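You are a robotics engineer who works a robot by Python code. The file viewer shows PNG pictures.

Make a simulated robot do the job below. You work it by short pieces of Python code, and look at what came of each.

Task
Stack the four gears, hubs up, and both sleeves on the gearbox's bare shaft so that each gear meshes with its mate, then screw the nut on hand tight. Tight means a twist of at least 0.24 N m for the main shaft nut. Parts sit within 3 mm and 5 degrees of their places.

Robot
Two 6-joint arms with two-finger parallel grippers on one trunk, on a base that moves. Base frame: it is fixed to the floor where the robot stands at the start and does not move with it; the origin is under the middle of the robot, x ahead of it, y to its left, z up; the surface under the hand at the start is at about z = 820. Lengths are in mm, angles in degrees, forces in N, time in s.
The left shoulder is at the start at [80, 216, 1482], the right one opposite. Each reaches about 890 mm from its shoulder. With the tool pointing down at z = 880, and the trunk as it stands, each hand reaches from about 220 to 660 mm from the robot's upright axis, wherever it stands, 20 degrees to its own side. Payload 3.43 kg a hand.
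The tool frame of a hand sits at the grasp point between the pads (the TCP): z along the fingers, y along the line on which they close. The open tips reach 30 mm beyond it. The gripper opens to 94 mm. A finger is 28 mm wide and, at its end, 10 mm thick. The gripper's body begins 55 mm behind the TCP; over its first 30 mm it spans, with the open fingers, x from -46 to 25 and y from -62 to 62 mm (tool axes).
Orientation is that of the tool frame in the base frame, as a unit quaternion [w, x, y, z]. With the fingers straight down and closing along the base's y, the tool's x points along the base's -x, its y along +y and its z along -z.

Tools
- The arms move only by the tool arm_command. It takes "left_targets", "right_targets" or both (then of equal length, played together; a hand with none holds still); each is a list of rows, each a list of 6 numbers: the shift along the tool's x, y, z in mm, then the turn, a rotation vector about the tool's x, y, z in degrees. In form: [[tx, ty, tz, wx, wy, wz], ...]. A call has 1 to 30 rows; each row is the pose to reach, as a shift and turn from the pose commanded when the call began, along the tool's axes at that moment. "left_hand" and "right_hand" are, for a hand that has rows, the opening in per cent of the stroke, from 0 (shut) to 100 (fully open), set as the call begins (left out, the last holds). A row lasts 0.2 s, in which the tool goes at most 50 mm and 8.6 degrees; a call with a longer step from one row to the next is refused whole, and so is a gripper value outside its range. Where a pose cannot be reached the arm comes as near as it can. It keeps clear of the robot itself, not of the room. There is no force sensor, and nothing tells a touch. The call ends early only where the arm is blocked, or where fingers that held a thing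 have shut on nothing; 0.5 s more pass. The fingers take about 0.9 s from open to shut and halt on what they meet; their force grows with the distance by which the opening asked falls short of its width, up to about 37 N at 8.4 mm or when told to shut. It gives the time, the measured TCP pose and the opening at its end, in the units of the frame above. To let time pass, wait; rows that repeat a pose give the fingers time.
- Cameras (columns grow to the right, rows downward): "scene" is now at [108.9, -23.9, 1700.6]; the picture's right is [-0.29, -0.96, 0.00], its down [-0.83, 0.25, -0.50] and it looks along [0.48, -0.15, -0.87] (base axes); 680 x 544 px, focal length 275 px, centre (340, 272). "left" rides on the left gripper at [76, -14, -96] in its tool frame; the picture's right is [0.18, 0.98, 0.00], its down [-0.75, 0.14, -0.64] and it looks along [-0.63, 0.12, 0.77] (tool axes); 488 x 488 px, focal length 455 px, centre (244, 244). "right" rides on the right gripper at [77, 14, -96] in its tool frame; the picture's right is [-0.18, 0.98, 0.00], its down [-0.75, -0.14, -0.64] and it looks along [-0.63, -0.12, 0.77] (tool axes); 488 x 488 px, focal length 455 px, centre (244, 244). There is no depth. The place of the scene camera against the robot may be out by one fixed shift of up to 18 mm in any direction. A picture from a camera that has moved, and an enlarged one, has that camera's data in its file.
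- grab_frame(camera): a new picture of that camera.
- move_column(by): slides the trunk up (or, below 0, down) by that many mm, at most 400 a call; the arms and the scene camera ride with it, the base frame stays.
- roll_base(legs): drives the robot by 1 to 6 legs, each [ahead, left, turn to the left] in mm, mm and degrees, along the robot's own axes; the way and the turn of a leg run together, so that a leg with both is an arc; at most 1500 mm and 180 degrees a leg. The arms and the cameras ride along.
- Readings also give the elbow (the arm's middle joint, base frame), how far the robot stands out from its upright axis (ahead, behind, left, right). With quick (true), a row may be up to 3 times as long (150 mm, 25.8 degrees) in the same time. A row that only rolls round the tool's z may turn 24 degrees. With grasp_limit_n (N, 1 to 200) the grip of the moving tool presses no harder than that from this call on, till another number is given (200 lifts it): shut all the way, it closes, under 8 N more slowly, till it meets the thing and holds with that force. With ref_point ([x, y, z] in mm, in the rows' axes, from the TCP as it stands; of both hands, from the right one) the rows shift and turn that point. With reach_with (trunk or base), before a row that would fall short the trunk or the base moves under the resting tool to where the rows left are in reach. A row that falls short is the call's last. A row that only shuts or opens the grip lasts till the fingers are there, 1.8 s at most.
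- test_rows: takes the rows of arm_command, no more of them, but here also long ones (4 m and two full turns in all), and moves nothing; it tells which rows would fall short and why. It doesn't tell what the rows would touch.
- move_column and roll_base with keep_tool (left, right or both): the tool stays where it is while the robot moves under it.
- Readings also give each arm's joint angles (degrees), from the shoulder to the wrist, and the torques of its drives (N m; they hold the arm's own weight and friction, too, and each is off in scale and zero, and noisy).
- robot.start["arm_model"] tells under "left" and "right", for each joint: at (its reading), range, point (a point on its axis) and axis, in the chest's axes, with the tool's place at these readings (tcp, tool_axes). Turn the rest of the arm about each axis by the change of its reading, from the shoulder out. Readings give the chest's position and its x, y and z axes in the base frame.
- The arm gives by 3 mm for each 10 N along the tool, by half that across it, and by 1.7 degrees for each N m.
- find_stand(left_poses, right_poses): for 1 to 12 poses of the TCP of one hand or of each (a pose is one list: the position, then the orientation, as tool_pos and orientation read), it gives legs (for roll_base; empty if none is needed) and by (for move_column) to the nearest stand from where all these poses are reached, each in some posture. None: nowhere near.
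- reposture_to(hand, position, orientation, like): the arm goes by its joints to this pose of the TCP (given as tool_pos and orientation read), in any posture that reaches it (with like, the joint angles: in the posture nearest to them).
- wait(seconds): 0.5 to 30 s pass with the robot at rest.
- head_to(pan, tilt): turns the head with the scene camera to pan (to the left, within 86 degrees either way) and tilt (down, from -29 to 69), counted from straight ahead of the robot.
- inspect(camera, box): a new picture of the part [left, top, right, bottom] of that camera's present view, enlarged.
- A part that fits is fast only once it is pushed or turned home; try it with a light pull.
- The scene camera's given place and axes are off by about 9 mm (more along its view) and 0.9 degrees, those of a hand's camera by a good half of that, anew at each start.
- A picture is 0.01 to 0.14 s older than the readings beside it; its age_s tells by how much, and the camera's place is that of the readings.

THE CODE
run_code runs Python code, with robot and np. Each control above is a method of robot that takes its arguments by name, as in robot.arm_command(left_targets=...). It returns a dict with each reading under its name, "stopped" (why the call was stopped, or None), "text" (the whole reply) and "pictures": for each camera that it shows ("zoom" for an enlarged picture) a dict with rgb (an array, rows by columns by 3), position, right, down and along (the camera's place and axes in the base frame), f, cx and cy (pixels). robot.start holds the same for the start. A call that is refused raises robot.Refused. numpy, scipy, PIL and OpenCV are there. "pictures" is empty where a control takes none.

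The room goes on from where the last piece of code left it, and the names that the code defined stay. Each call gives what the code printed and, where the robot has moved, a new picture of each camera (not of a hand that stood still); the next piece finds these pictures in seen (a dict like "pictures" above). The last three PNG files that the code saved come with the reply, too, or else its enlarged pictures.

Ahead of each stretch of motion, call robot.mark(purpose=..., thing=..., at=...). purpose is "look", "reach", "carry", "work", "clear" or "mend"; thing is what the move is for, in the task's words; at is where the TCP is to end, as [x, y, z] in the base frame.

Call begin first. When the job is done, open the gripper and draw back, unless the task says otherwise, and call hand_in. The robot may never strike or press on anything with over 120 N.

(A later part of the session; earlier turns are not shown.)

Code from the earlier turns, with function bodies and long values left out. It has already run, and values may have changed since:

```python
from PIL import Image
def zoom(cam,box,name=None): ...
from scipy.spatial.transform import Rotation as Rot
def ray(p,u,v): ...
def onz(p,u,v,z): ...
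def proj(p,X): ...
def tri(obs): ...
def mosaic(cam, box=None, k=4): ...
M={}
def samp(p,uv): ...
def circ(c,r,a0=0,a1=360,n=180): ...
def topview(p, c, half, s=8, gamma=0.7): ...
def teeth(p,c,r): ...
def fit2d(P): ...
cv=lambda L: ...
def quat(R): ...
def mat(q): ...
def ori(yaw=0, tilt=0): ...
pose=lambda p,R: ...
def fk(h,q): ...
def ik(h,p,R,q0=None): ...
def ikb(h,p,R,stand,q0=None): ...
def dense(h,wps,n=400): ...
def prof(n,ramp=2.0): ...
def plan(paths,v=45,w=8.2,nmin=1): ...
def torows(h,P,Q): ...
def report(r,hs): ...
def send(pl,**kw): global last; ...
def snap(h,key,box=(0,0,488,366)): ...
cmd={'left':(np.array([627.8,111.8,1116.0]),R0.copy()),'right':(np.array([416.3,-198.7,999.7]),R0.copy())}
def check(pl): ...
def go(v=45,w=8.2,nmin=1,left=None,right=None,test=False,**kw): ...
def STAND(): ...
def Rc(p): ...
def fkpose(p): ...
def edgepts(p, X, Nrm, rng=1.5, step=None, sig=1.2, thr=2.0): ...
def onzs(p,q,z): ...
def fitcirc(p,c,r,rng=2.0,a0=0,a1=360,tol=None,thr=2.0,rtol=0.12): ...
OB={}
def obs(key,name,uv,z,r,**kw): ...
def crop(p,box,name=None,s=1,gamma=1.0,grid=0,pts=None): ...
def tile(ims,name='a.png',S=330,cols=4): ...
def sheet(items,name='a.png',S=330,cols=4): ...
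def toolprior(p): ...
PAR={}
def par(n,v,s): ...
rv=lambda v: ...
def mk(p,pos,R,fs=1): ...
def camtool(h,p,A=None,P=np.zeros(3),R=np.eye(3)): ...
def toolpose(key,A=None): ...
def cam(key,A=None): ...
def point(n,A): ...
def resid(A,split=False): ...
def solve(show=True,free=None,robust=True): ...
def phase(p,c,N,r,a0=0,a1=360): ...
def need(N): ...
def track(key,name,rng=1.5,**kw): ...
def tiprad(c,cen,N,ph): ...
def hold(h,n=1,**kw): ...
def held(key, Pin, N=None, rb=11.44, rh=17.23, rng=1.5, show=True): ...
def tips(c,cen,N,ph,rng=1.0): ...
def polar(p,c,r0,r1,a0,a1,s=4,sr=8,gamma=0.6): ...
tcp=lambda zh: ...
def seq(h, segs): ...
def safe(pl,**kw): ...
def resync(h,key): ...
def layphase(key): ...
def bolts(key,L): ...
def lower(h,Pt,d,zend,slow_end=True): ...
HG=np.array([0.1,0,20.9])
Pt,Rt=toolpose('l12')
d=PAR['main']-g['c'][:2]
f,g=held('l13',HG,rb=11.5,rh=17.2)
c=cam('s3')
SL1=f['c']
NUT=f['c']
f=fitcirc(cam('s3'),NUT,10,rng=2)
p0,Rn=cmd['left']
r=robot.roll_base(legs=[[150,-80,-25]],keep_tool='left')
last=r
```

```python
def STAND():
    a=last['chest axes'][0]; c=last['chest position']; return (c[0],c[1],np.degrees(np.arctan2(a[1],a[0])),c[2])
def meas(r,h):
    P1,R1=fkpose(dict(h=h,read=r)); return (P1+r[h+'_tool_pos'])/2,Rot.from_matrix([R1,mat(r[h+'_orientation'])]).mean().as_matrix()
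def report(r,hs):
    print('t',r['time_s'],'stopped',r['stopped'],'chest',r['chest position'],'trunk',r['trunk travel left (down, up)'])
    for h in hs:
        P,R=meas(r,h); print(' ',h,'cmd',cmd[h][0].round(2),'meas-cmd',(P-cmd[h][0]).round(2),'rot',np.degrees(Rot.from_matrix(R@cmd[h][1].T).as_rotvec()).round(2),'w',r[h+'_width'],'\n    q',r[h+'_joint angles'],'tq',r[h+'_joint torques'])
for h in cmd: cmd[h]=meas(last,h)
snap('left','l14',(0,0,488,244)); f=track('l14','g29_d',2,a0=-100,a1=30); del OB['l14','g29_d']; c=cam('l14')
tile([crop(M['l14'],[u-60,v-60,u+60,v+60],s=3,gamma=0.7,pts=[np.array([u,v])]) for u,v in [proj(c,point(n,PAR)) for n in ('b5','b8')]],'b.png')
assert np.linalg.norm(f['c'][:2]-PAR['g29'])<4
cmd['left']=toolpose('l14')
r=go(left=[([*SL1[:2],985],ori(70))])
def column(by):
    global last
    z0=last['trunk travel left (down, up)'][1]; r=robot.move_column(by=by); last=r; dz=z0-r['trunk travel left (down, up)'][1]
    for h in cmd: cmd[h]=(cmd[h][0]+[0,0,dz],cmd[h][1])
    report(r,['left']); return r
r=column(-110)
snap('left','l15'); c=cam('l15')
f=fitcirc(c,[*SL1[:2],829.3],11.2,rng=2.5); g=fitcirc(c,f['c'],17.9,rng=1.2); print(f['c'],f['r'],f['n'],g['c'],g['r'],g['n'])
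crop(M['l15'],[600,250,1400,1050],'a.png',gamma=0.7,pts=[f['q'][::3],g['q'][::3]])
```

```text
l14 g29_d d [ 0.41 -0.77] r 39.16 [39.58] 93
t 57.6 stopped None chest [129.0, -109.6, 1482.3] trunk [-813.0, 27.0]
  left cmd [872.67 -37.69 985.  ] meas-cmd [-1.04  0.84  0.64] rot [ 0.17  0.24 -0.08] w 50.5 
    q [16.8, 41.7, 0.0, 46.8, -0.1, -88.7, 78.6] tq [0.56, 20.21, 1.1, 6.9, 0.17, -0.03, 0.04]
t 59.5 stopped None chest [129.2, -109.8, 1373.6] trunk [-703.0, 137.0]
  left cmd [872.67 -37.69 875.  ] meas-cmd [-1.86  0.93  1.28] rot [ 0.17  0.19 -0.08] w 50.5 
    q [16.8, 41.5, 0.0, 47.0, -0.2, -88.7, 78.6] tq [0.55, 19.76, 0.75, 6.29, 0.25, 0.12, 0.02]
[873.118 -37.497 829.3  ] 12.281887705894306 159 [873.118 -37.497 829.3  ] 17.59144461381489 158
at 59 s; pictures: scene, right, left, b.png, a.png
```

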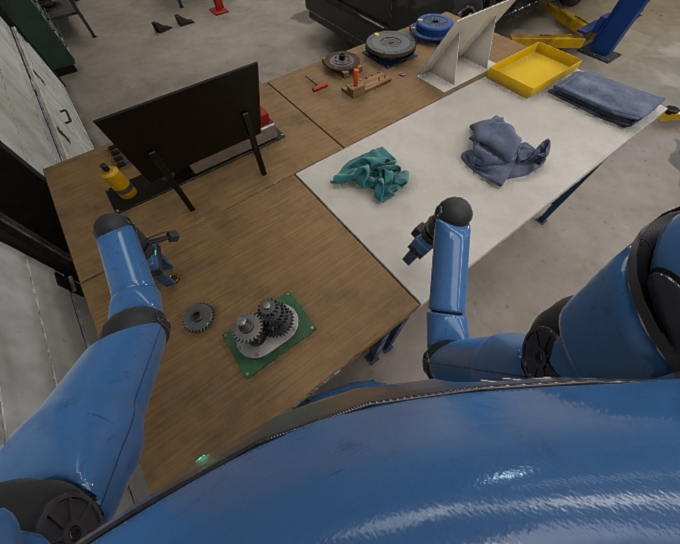

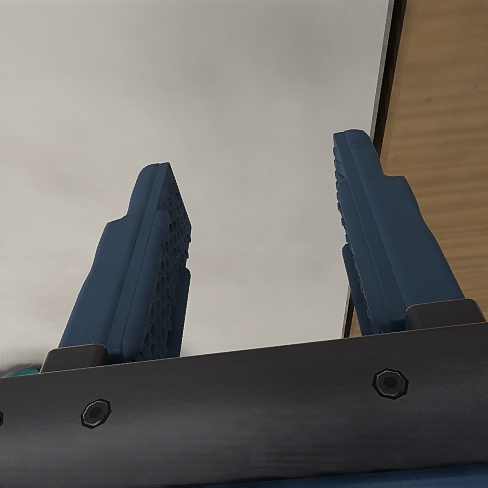

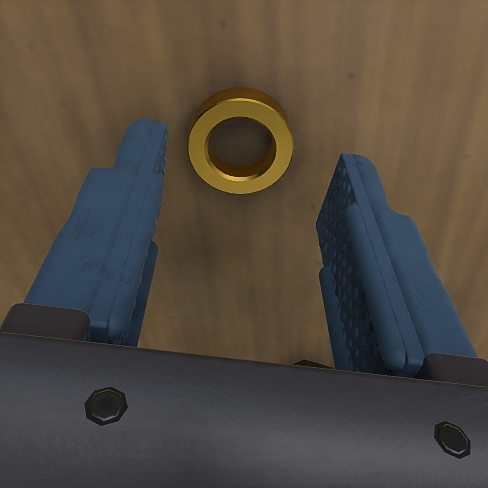

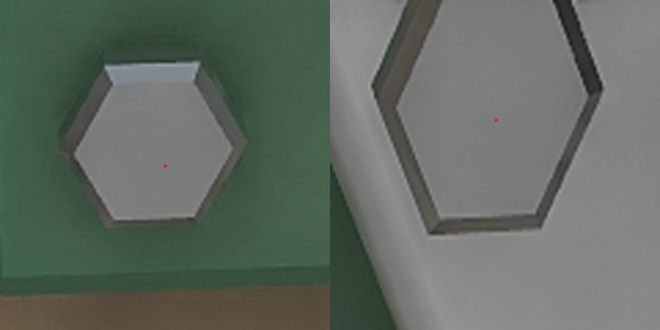

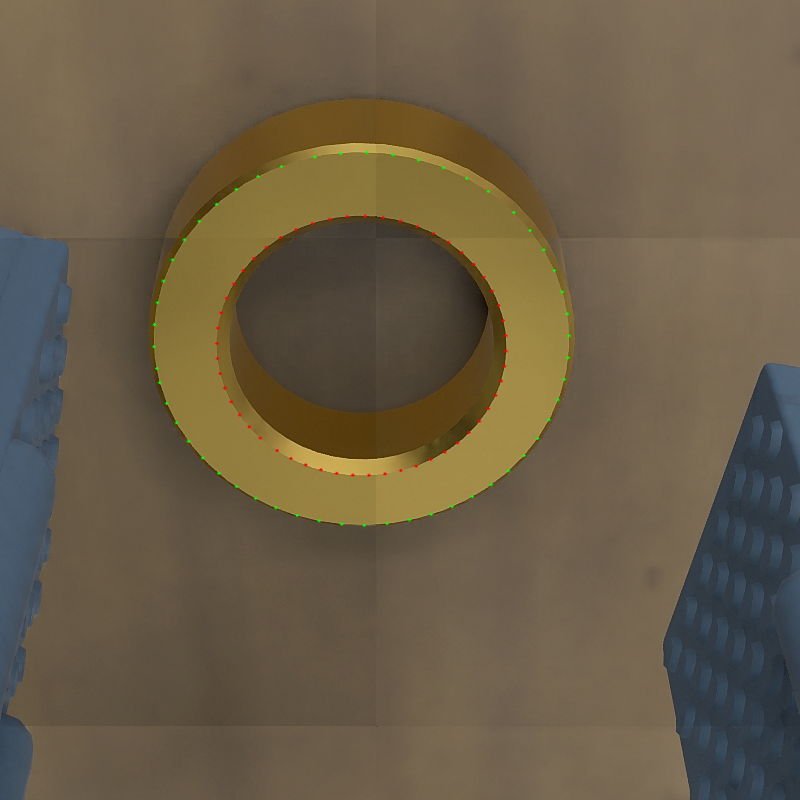

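```python
g=fitcirc(c,[*g['c'][:2],830.0],17.5,rng=0.9); print(g['c'],g['r'])
resync('left','l15'); Rl=cmd['left'][1]
r=go(left=[([*g['c'][:2],830+22.4],Rl)],v=16)
r=hold('left',left_hand=0)
assert 32<r['left_width']<38
robot.mark(purpose='carry',thing='short sleeve',at=[530,-127,979])
r=column(135)
pa=np.r_[PAR['main'],PAR['ztop'][0]+7.5+32.4]
r=go(left=[([600,-109,1028],Rl),(pa,Rl)],v=45)
snap('left','l16'); c=cam('l16'); HS=np.array([0,0,22.2]); f,g=held('l16',HS,rb=12.2,rh=17.5)
crop(M['l16'],[300,0,1700,1200],'a.png',s=0.8,gamma=0.7,pts=[proj(c,np.array([point('b%d'%i,PAR) for i in range(1,9)])),OB['l16','hh'][::3],proj(c,circ([*PAR['main'],PAR['ztop'][0]],8,n=40)),proj(c,circ([*PAR['main'],946.4],17.2,n=40)),OB['l16','hb'][::3]])
```

```text
[873.047 -37.874 830.   ] 17.502556923232437
t 60.2 stopped None chest [129.6, -109.9, 1373.6] trunk [-703.0, 137.0]
  left cmd [873.05 -37.87 852.4 ] meas-cmd [ 0.42 -0.51  0.24] rot [ 0.17  0.2  -0.14] w 50.5 
    q [16.6, 43.6, 0.0, 38.9, -0.2, -82.7, 78.7] tq [0.68, 20.23, 0.74, 6.69, 0.26, -0.09, -0.03]
t 61.3 stopped None chest [129.3, -109.9, 1373.6] trunk [-703.0, 137.0]
  left cmd [873.05 -37.87 852.4 ] meas-cmd [ 0.69 -0.5   0.38] rot [ 0.19  0.09 -0.14] w 34.5 
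    q [16.6, 43.7, 0.0, 38.7, -0.2, -82.5, 78.7] tq [0.59, 19.81, 0.79, 6.84, 0.36, -0.01, -0.03]
t 63.6 stopped None chest [129.8, -109.7, 1507.4] trunk [-838.0, 2.0]
  left cmd [873.05 -37.87 987.4 ] meas-cmd [-0.1   0.44 -0.03] rot [ 0.17  0.2  -0.09] w 34.5 
    q [16.7, 43.4, 0.0, 39.3, -0.2, -82.9, 78.7] tq [0.73, 20.62, 1.06, 7.09, 0.23, 0.02, -0.03]
t 66.0 stopped None chest [129.5, -109.6, 1507.5] trunk [-838.0, 2.0]
  left cmd [ 529.86 -127.36 1032.15] meas-cmd [-0.17 -0.11  0.67] rot [ 0.19  0.2  -0.06] w 34.5 
    q [-11.7, -7.2, 0.0, 121.2, -0.1, -114.3, 107.1] tq [0.69, 6.54, 1.07, 6.45, 0.34, 0.17, 0.03]
l16 bore [ 529.7  -127.23 1010.62] 12.207 160 hub [ 529.7  -127.22 1010.62] 17.481 133 in tool [-0.37  0.01 22.2 ]
at 66 s; pictures: scene, right, left, a.png
```

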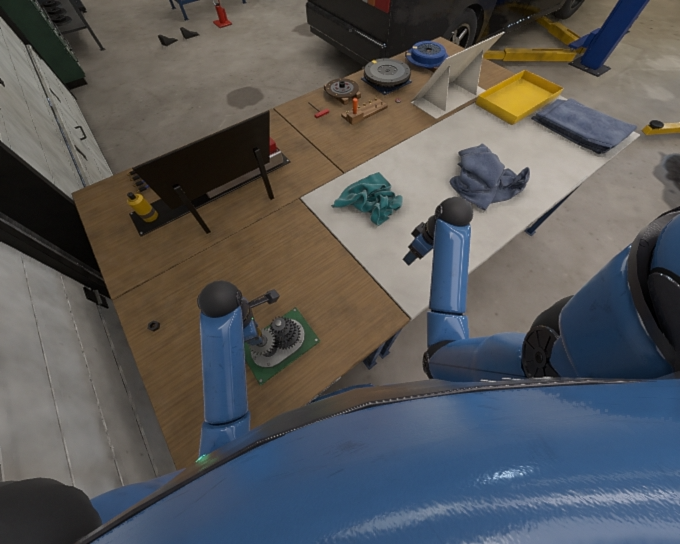

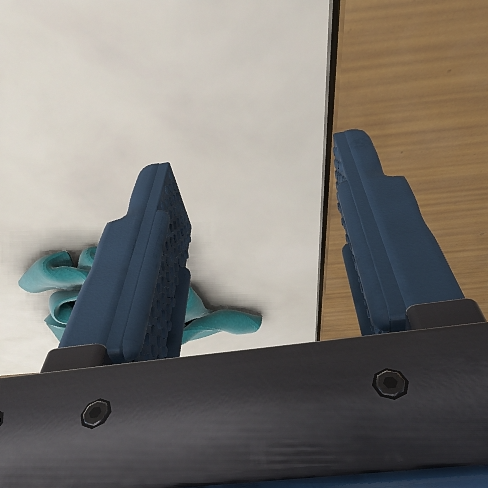

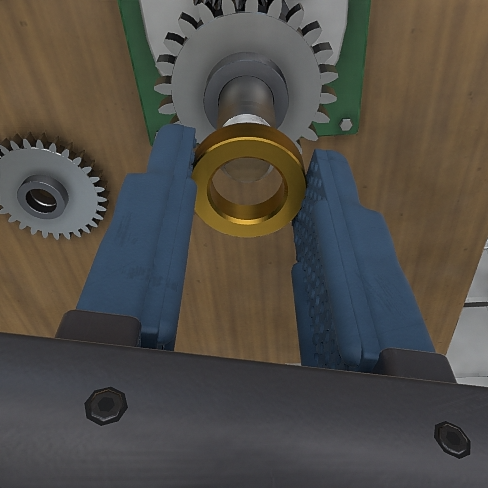

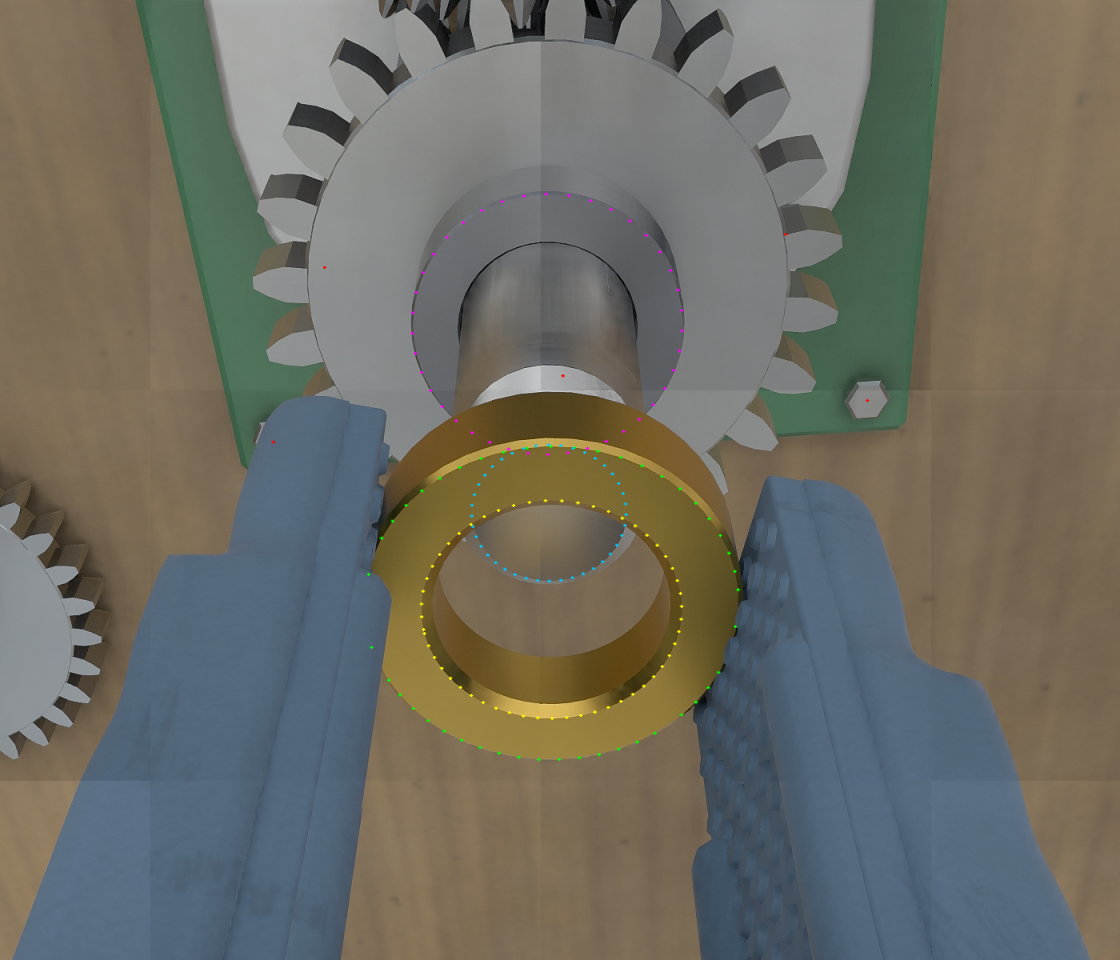

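```python
Pt,Rt=toolpose('l16'); hub=fitcirc(c,[*PAR['main'],946.4],17.2,rng=0.8,a0=150,a1=350,thr=1); tp=fitcirc(c,[*PAR['main'],PAR['ztop'][0]],8,rng=0.6,a0=10,a1=130,thr=0.6); print(hub['c'],hub['r'],tp['c'],tp['r'])
tips(c,[*hub['c'][:2],936.2],24,need(24))
d=hub['c'][:2]-g['c'][:2]; print(d); assert np.linalg.norm(d)<1.5
r=lower('left',Pt,d,956.5+22.2,slow_end=False)
snap('left','l17'); f,g=held('l17',HS,rb=12.2,rh=17.5); track('l17','topf',1.2)
crop(M['l17'],[300,0,1700,1300],'a.png',s=0.6,gamma=0.7)
```

```text
[ 529.779 -127.512  946.4  ] 17.391999714024337 [ 529.774 -127.361  992.253] 7.978996117702939
tips [ 529.8  -127.36] 38.865 11
[ 0.075 -0.295]
t 68.4 stopped None chest [129.3, -109.4, 1507.5] trunk [-838.0, 2.0]
  left cmd [ 529.94 -127.66  978.03] meas-cmd [-0.2  -0.8   0.25] rot [ 0.19  0.11 -0.07] w 34.5 
    q [-11.8, -9.0, 0.0, 112.9, -0.1, -104.1, 107.2] tq [0.41, 5.45, 1.16, 6.06, 0.42, 0.32, -0.03]
l17 bore [ 530.29 -127.65  956.33] 12.226 105 hub [ 530.28 -127.69  956.33] 17.474 94 in tool [-0.36  0.01 22.2 ]
l17 topf d [0.42 0.61] r 8.06 [8.] 159
at 68 s; pictures: scene, left, a.png
```

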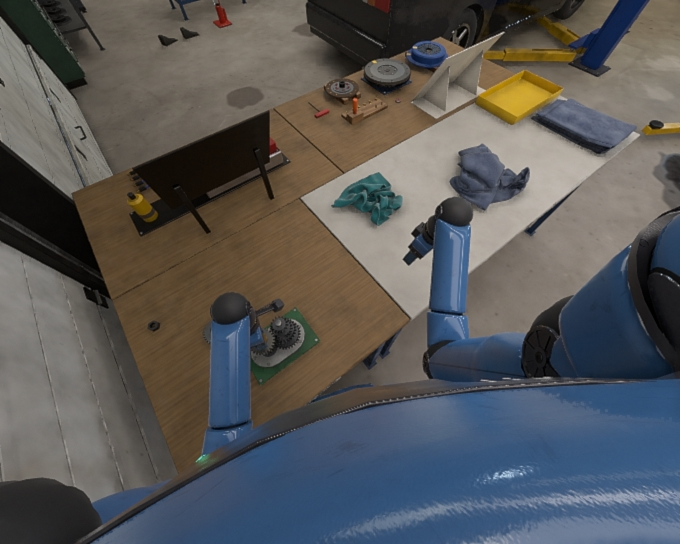

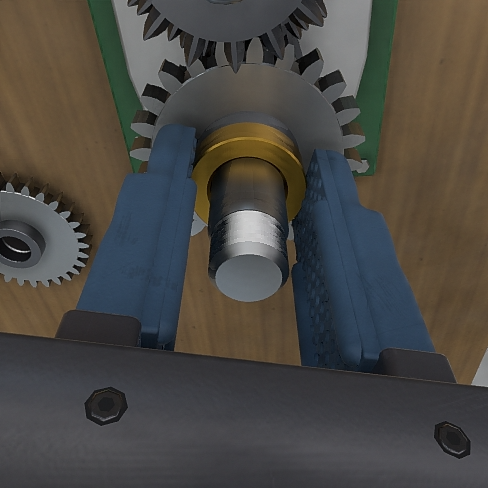

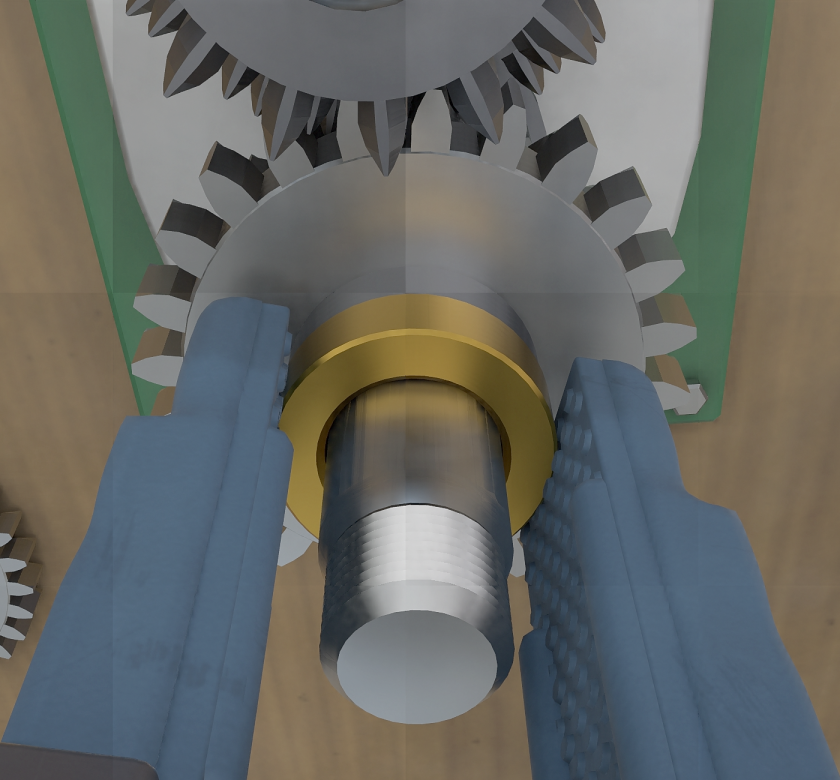

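```python
robot.mark(purpose='clear',thing='short sleeve',at=[545,-115,1030])
r=hold('left',left_hand=54)
p0,Rl=cmd['left']; Rg=ori(89.4,4); HG=np.array([0,0,22.4]); pg=np.r_[PAR['g29'],PAR['zh']]-Rg@HG
robot.mark(purpose='reach',thing='largest gear',at=[float(a) for a in pg])
r=go(left=[(np.r_[p0[:2],1020],Rl),([550,-113,1031],ori(74,1)),([640,-62,975],ori(84,3)),(pg+[0,0,22],Rg)])
snap('left','l18'); track('l18','g29_b',2); track('l18','g29_h',1.5); track('l18','g29_d',1.5)
solve(['v_l18'],free=['v_l18']); c=cam('l18')
ph=phase(c,[*PAR['g29'],PAR['zd'][0]],29,44,220,220+8*360/29)[0]; print('phase',ph,need(29)); tips(c,[*PAR['g29'],PAR['zd'][0]],29,ph)
z=zoom('scene',[240,300,330,372]); crop(z,[0,0,680,544],'a.png',s=1.3,gamma=0.6)
```

```text
t 69.6 stopped None chest [129.5, -109.7, 1507.4] trunk [-838.0, 2.0]
  left cmd [ 529.94 -127.66  978.03] meas-cmd [ 0.04 -1.11 -0.03] rot [ 0.16  0.08 -0.07] w 51.1 
    q [-11.8, -9.0, 0.0, 112.9, -0.1, -104.0, 107.2] tq [0.83, 6.15, 0.77, 6.91, 0.24, 0.05, 0.0]
t 71.9 stopped None chest [129.4, -109.7, 1507.5] trunk [-838.0, 2.0]
  left cmd [702.58 -31.27 886.36] meas-cmd [ 0.32 -0.08  1.8 ] rot [0.14 0.08 0.11] w 51.1 
    q [16.0, 10.5, 0.0, 74.4, 3.9, -84.4, 98.6] tq [0.45, 11.1, 1.01, 6.7, 0.27, 0.2, 0.03]
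l18 g29_b d [-0.69  0.24] r 11.58 [11.25] 152
l18 g29_h d [-0.66  0.08] r 17.58 [17.48] 131
l18 g29_d d [-0.7  0.3] r 39.49 [39.58] 84
v_l18 [ 0.656 -0.152 -0.076 -0.025 -0.014  0.   ] +- [0.08 0.09 0.16 0.07 0.08 0.08]
cost 503.9680315417785 {('r0', 'g19_b'): 9.0, ('s0', 'g29_b'): 9.8, ('s0', 'g29_h'): 20.4, ('s0', 'g24_b'): 6.5, ('s0', 'g24_h'): 6.9, ('s0', 'g14_b'): 9.1, ('s0', 'g14_h'): 7.5, ('l2', 'g24_d'): 9.0, ('s0', 'sl2_b'): 6.8, ('l9', 'g24_b'): 7.4, ('l9', 'g24_d'): 17.5, ('l17', 'topf'): 134.0, ('l18', 'g29_b'): 51.0, ('l18', 'g29_d'): 9.6, ('right', 'tool'): 13.6, 'prior': 42.3}
phase 1.70205947495275 10.217241379310325
tips [702.55 -32.82] 46.827 20
at 72 s; pictures: scene, left, a.png
```

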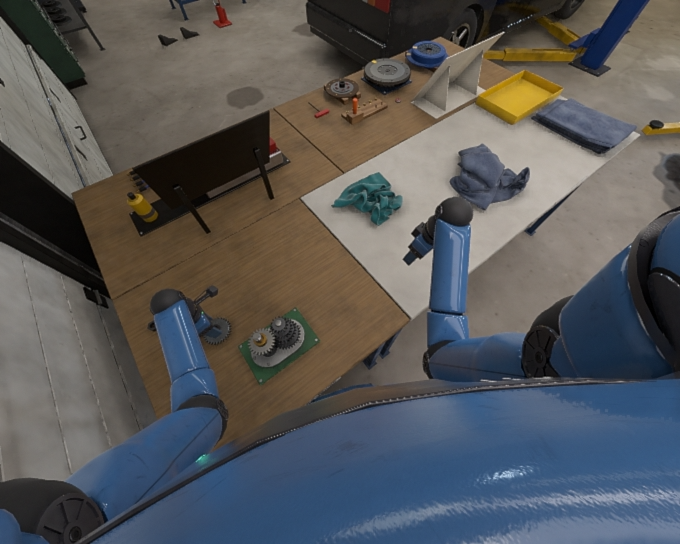

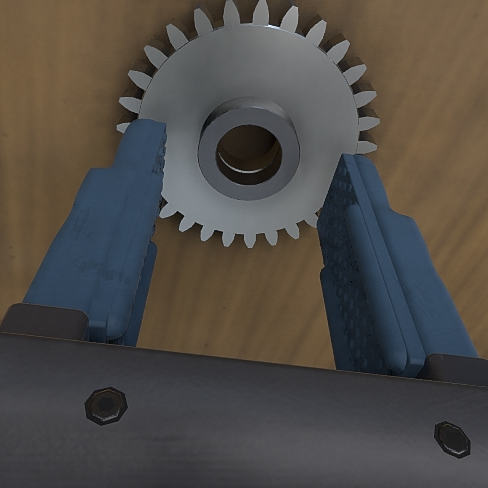

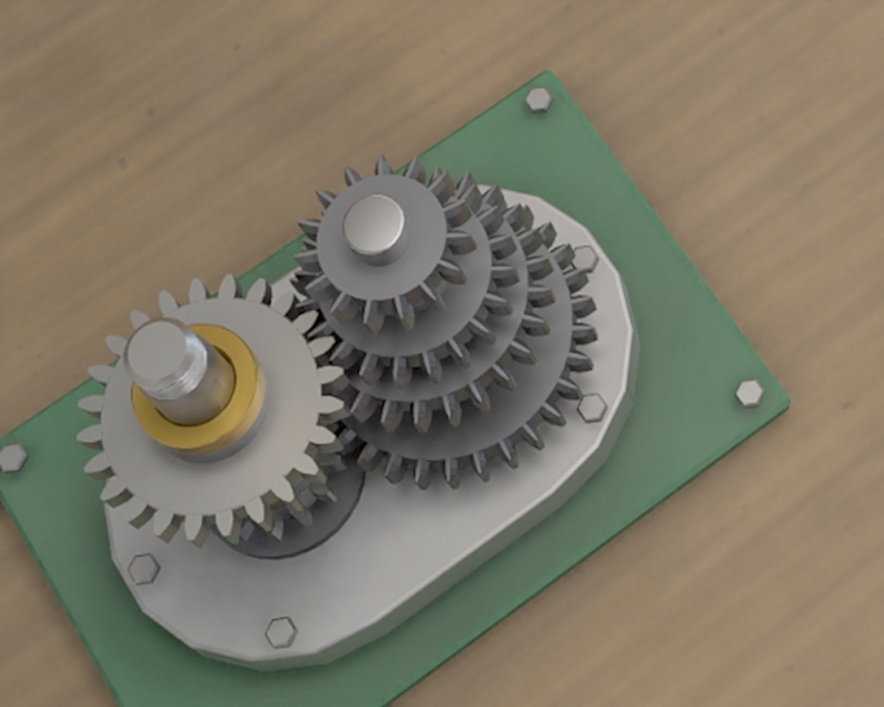

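```python
solve(False,free=['v_l17'])
print('L4 phase',phase(cam('l17'),[*PAR['lay'],PAR['zL4'][0]],15,20.5,48.7,120.7)[0]%24,84.7%24)
resync('left','l18'); Rg=cmd['left'][1]
r=go(left=[(np.array([702.55,-33.0,842.9])-Rg@HG,Rg)],v=16)
r=hold('left',left_hand=0)
assert 31<r['left_width']<37
snap('left','l19',(100,0,400,366)); f,g=held('l19',HG,rb=11.4,rh=17.3)
c=cam('l19'); cen=g['c']-[0,0,10.2]; ph=np.mean([phase(c,cen,29,44,a,a+3*360/29)[0] for a in (71,251)]); print('phase',ph); tips(c,cen,29,ph)
dy=need(29)+360/29-ph; print(dy); assert abs(dy-20.8)<4
p0,Rl=cmd['left']; Rn=rv([0,0,dy])@Rl; pa=np.r_[PAR['main'],PAR['ztop'][0]+7+22]-Rn@HG
robot.mark(purpose='carry',thing='largest gear',at=[float(pa[0]),float(pa[1]),1001.])
r=go(left=[(p0+[-2,-1,45],Rl),([615,-80,1036],rv([0,0,dy*0.8])@Rl),(pa,Rn)],v=38)
snap('left','l20'); c=cam('l20'); f,g=held('l20',HG,rb=11.4,rh=17.3); tips(c,g['c']-[0,0,10.2],29,need(29))
crop(M['l20'],[300,0,1700,1200],'a.png',s=0.8,gamma=0.7,pts=[proj(c,np.array([point('b%d'%i,PAR) for i in range(1,9)])),OB['l20','hh'][::3],proj(c,circ([*PAR['main'],PAR['ztop'][0]],8,n=40))])
```

```text
cost 371.4183110974452 {('r0', 'g19_b'): 9.0, ('s0', 'g29_b'): 9.8, ('s0', 'g29_h'): 20.4, ('s0', 'g24_b'): 6.5, ('s0', 'g24_h'): 6.9, ('s0', 'g14_b'): 9.1, ('s0', 'g14_h'): 7.5, ('l2', 'g24_d'): 9.0, ('s0', 'sl2_b'): 6.8, ('l9', 'g24_b'): 7.4, ('l9', 'g24_d'): 17.5, ('l18', 'g29_b'): 51.0, ('l18', 'g29_d'): 9.6, ('right', 'tool'): 13.6, 'prior': 43.7}
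L4 phase 2.7170715909201353 12.700000000000003
t 72.7 stopped None chest [129.7, -109.7, 1507.5] trunk [-838.0, 2.0]
  left cmd [702.57 -31.44 865.25] meas-cmd [-0.61 -0.97 -0.95] rot [ 0.11 -0.02  0.07] w 51.1 
    q [15.9, 11.3, 0.0, 69.0, 3.9, -79.7, 98.3] tq [0.98, 11.72, 0.78, 5.79, 0.37, 0.11, -0.08]
t 73.6 stopped None chest [129.7, -110.0, 1507.5] trunk [-838.0, 2.0]
  left cmd [702.57 -31.44 865.25] meas-cmd [-0.87 -0.61 -0.89] rot [0.2  0.03 0.11] w 34.7 
    q [16.0, 11.3, 0.0, 69.0, 3.9, -79.8, 98.3] tq [1.13, 11.22, 0.98, 5.4, 0.19, -0.25, -0.02]
l19 bore [702.05 -33.28 841.96] 11.534 128 hub [702.07 -33.23 841.96] 17.275 131 in tool [-0.37  0.02 22.38]
phase 1.908707666615218
tips [702.07 -33.31] 46.637 20
20.722326816143383
t 76.0 stopped None chest [130.0, -109.6, 1507.4] trunk [-838.0, 2.0]
  left cmd [ 529.32 -125.89 1043.6 ] meas-cmd [-1.75 -0.01 -1.57] rot [ 0.13  0.16 -0.12] w 34.7 
    q [-10.2, -9.1, 0.0, 124.7, 2.4, -112.5, 146.6] tq [1.23, 7.21, 1.04, 8.12, 0.44, 0.24, -0.06]
l20 bore [ 528.11 -127.12 1019.55] 11.194 125 hub [ 528.02 -126.92 1019.55] 17.266 129 in tool [-0.3   0.01 22.38]
tips [ 527.99 -126.97] 46.655 20
at 76 s; pictures: scene, left, a.png
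```

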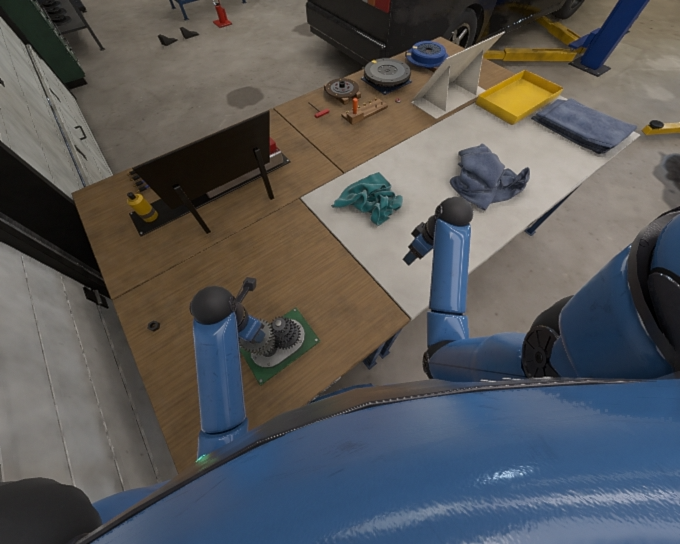

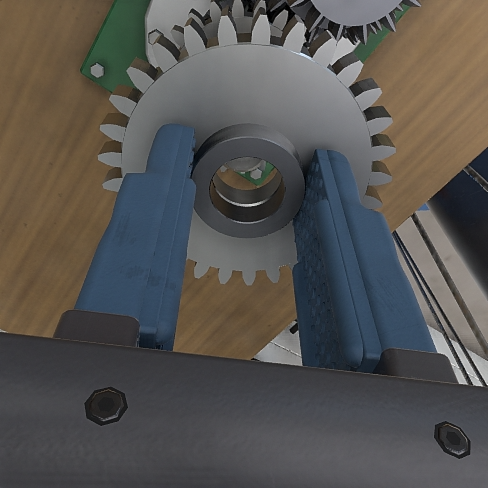

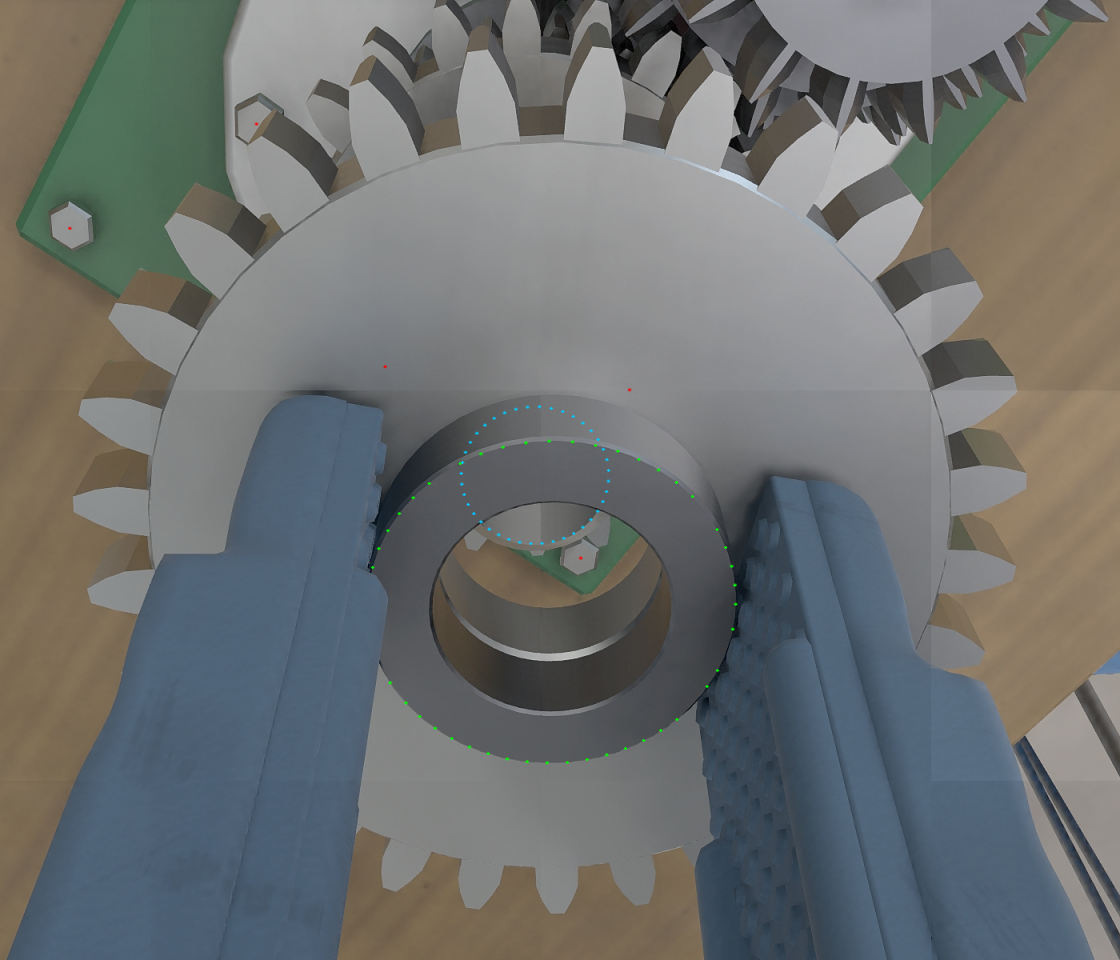

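```python
bolts('l20',[(300+70/0.8,228/0.8),(300+580/0.8,559/0.8)]); track('l20','L4',1.0,a0=60,a1=165); track('l20','topf',0.7,a0=65,a1=160)
solve(['v_l20'],free=['v_l20']); c=cam('l20'); HG=np.array([0,0,22.0]); f,g=held('l20',HG,rb=11.4,rh=17.25); tips(c,g['c']-[0,0,10.2],29,need(29))
cc=[*PAR['lay'],PAR['zL4'][0]]
Image.fromarray(np.vstack([polar(cam('l17'),cc,15,28,20,160,s=8,sr=10),polar(c,cc,15,28,20,160,s=8,sr=10),polar(c,g['c']-[0,0,10.2],36,49,200,340,s=8,sr=10)])).save('a.png')
```

```text
b5 [-0.172  0.239]
b4 [ 0.868 -1.285]
l20 L4 d [-0.04  0.11] r 18.74 [18.75] 139
l20 topf d [0.02 0.14] r 8.04 [8.] 148
v_l20 [-0.076 -0.104 -0.181  0.012 -0.023  0.031] +- [0.12 0.08 0.18 0.04 0.05 0.05]
cost 373.4518463276696 {('r0', 'g19_b'): 9.0, ('s0', 'g29_b'): 9.8, ('s0', 'g29_h'): 20.4, ('s0', 'g24_b'): 6.5, ('s0', 'g24_h'): 6.9, ('s0', 'g14_b'): 9.1, ('s0', 'g14_h'): 7.5, ('l2', 'g24_d'): 9.0, ('s0', 'sl2_b'): 6.8, ('l9', 'g24_b'): 7.4, ('l9', 'g24_d'): 17.5, ('l18', 'g29_b'): 51.0, ('l18', 'g29_d'): 9.6, ('right', 'tool'): 13.6, 'prior': 44.1}
l20 bore [ 528.16 -127.41 1019.76] 11.156 125 hub [ 528.08 -127.21 1019.76] 17.208 129 in tool [-0.04 -0.04 22.  ]
tips [ 528.05 -127.24] 46.511 19
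at 76 s; pictures: a.png
```

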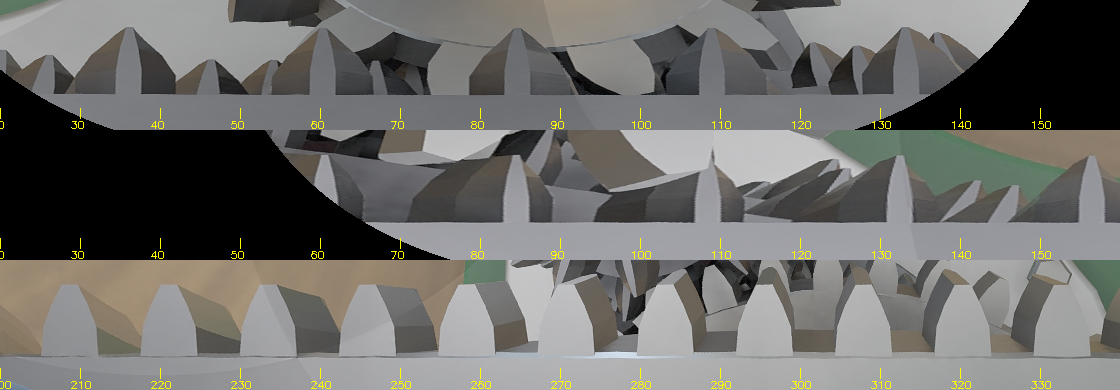

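```python
Pt,Rt=toolpose('l20'); d=PAR['main']-g['c'][:2]; print(d)
r=lower('left',Pt,d,978.5+21.95)
snap('left','l21'); track('l21','L4',1.2,a0=60,a1=165); track('l21','topf',1.2); solve(['v_l21'],free=['v_l21'])
c=cam('l21'); f,g=held('l21',HG,rb=11.4,rh=17.25); tips(c,g['c']-[0,0,10.2],29,need(29))
crop(M['l21'],[300,0,1700,1200],'a.png',s=0.7,gamma=0.7)
Image.fromarray(np.hstack([topview(cam(k),NUT,25,10) for k in ('l0','r10')])).save('b.png')
```

```text
[ 1.784 -0.15 ]
t 78.7 stopped None chest [129.6, -109.7, 1507.5] trunk [-838.0, 2.0]
  left cmd [ 531.11 -126.04 1002.33] meas-cmd [-1.36 -0.24 -2.53] rot [ 0.24  0.2  -0.1 ] w 34.7 
    q [-9.9, -10.6, 0.0, 118.2, 2.3, -104.6, 146.0] tq [0.89, 7.18, 1.17, 7.7, 0.28, 0.68, -0.09]
l21 L4 d [0.33 0.27] r 18.67 [18.75] 150
l21 topf d [0.27 0.13] r 7.96 [8.] 147
v_l21 [-0.238 -0.188  0.111 -0.004  0.018 -0.03 ] +- [0.08 0.08 0.18 0.08 0.08 0.06]
cost 374.9979417562211 {('r0', 'g19_b'): 9.0, ('s0', 'g29_b'): 9.8, ('s0', 'g29_h'): 20.4, ('s0', 'g24_b'): 6.5, ('s0', 'g24_h'): 6.9, ('s0', 'g14_b'): 9.1, ('s0', 'g14_h'): 7.5, ('l2', 'g24_d'): 9.0, ('s0', 'sl2_b'): 6.8, ('l9', 'g24_b'): 7.4, ('l9', 'g24_d'): 17.5, ('l18', 'g29_b'): 51.0, ('l18', 'g29_d'): 9.6, ('right', 'tool'): 13.6, 'prior': 44.7}
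l21 bore [ 530.07 -127.35  977.63] 11.515 104 hub [ 530.11 -127.33  977.63] 17.237 108 in tool [-0.07 -0.03 22.  ]
tips [ 530.08 -127.41] 46.499 16
at 79 s; pictures: scene, left, a.png, b.png
```

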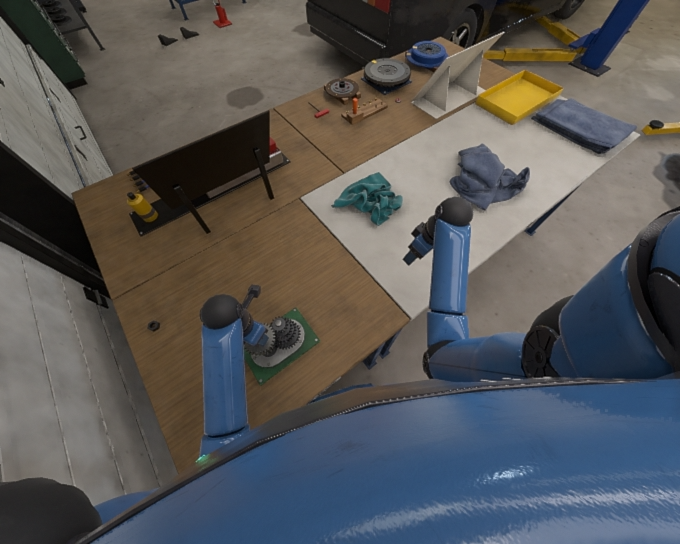

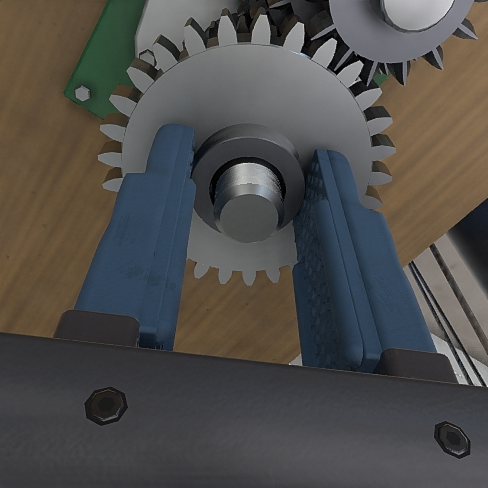

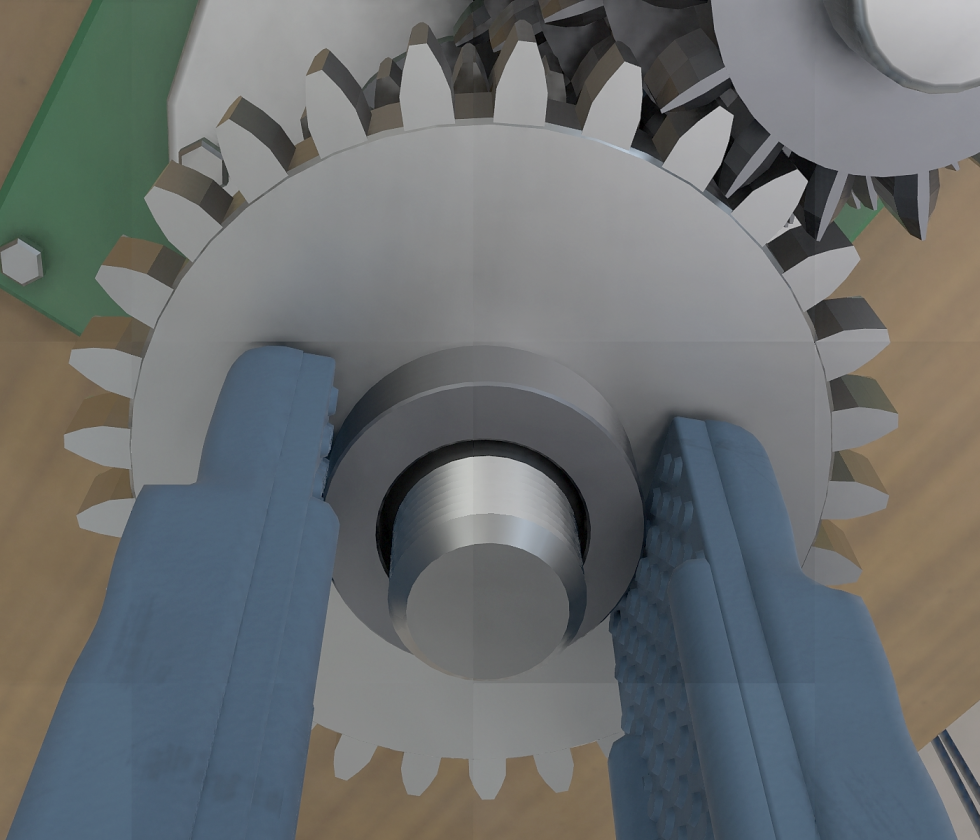

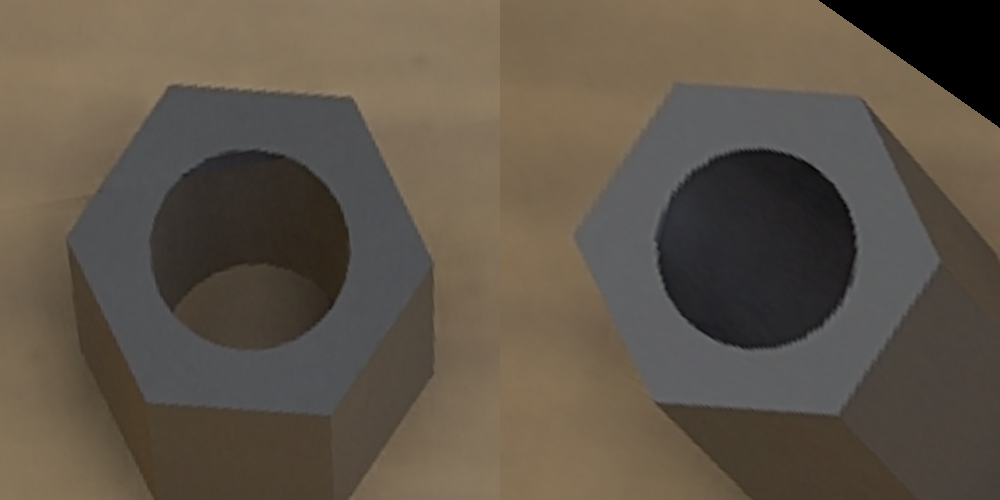

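```python
robot.mark(purpose='clear',thing='largest gear',at=[548,-112,1034])
r=hold('left',left_hand=54)
p0,Rl=cmd['left']; NUT=np.array([863,117,833.8])
robot.mark(purpose='reach',thing='nut',at=[863,117,852])
r=go(left=[(np.r_[p0[:2],1026],Rl),([552,-110,1035],ori(108,3.5)),([*NUT[:2],972],ori(86.3))])
r=column(-95)
snap('left','l22'); c=cam('l22')
f=fitcirc(c,NUT,10,rng=2.5); print(f['c'],f['r'],f['n'])
tile([crop(M['l22'],[600,250,1400,1050],gamma=0.7,pts=[f['q'][::3]]),topview(c,f['c'],25,12)],S=600)
z=zoom('scene',[215,280,325,368]); crop(z,[0,0,680,544],'b.png',s=1.3,gamma=0.6)
```

```text
t 79.5 stopped None chest [129.7, -109.8, 1507.5] trunk [-838.0, 2.0]
  left cmd [ 531.11 -126.04 1002.33] meas-cmd [-1.25 -0.9  -1.88] rot [ 0.16  0.19 -0.1 ] w 50.7 
    q [-9.9, -10.5, 0.0, 118.1, 2.3, -104.6, 146.0] tq [0.65, 5.68, 1.31, 6.39, 0.31, 0.09, 0.02]
t 82.3 stopped None chest [129.7, -109.8, 1507.4] trunk [-838.0, 2.0]
  left cmd [863. 117. 972.] meas-cmd [-0.98  0.11 -2.43] rot [ 0.09  0.18 -0.14] w 50.7 
    q [32.1, 40.2, 0.0, 42.0, -0.1, -82.3, 79.5] tq [0.38, 19.23, 1.06, 6.58, 0.2, -0.07, 0.03]
t 84.0 stopped None chest [129.7, -110.1, 1411.5] trunk [-743.0, 97.0]
  left cmd [863. 117. 877.] meas-cmd [-1.24  0.61 -2.78] rot [ 0.17  0.   -0.09] w 50.7 
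    q [32.1, 40.0, 0.0, 42.4, -0.2, -82.4, 79.6] tq [1.08, 20.29, 0.76, 6.2, 0.26, 0.15, -0.02]
[863.105 117.056 833.8  ] 10.06508665322187 159
at 84 s; pictures: scene, right, left, a.png, b.png
```

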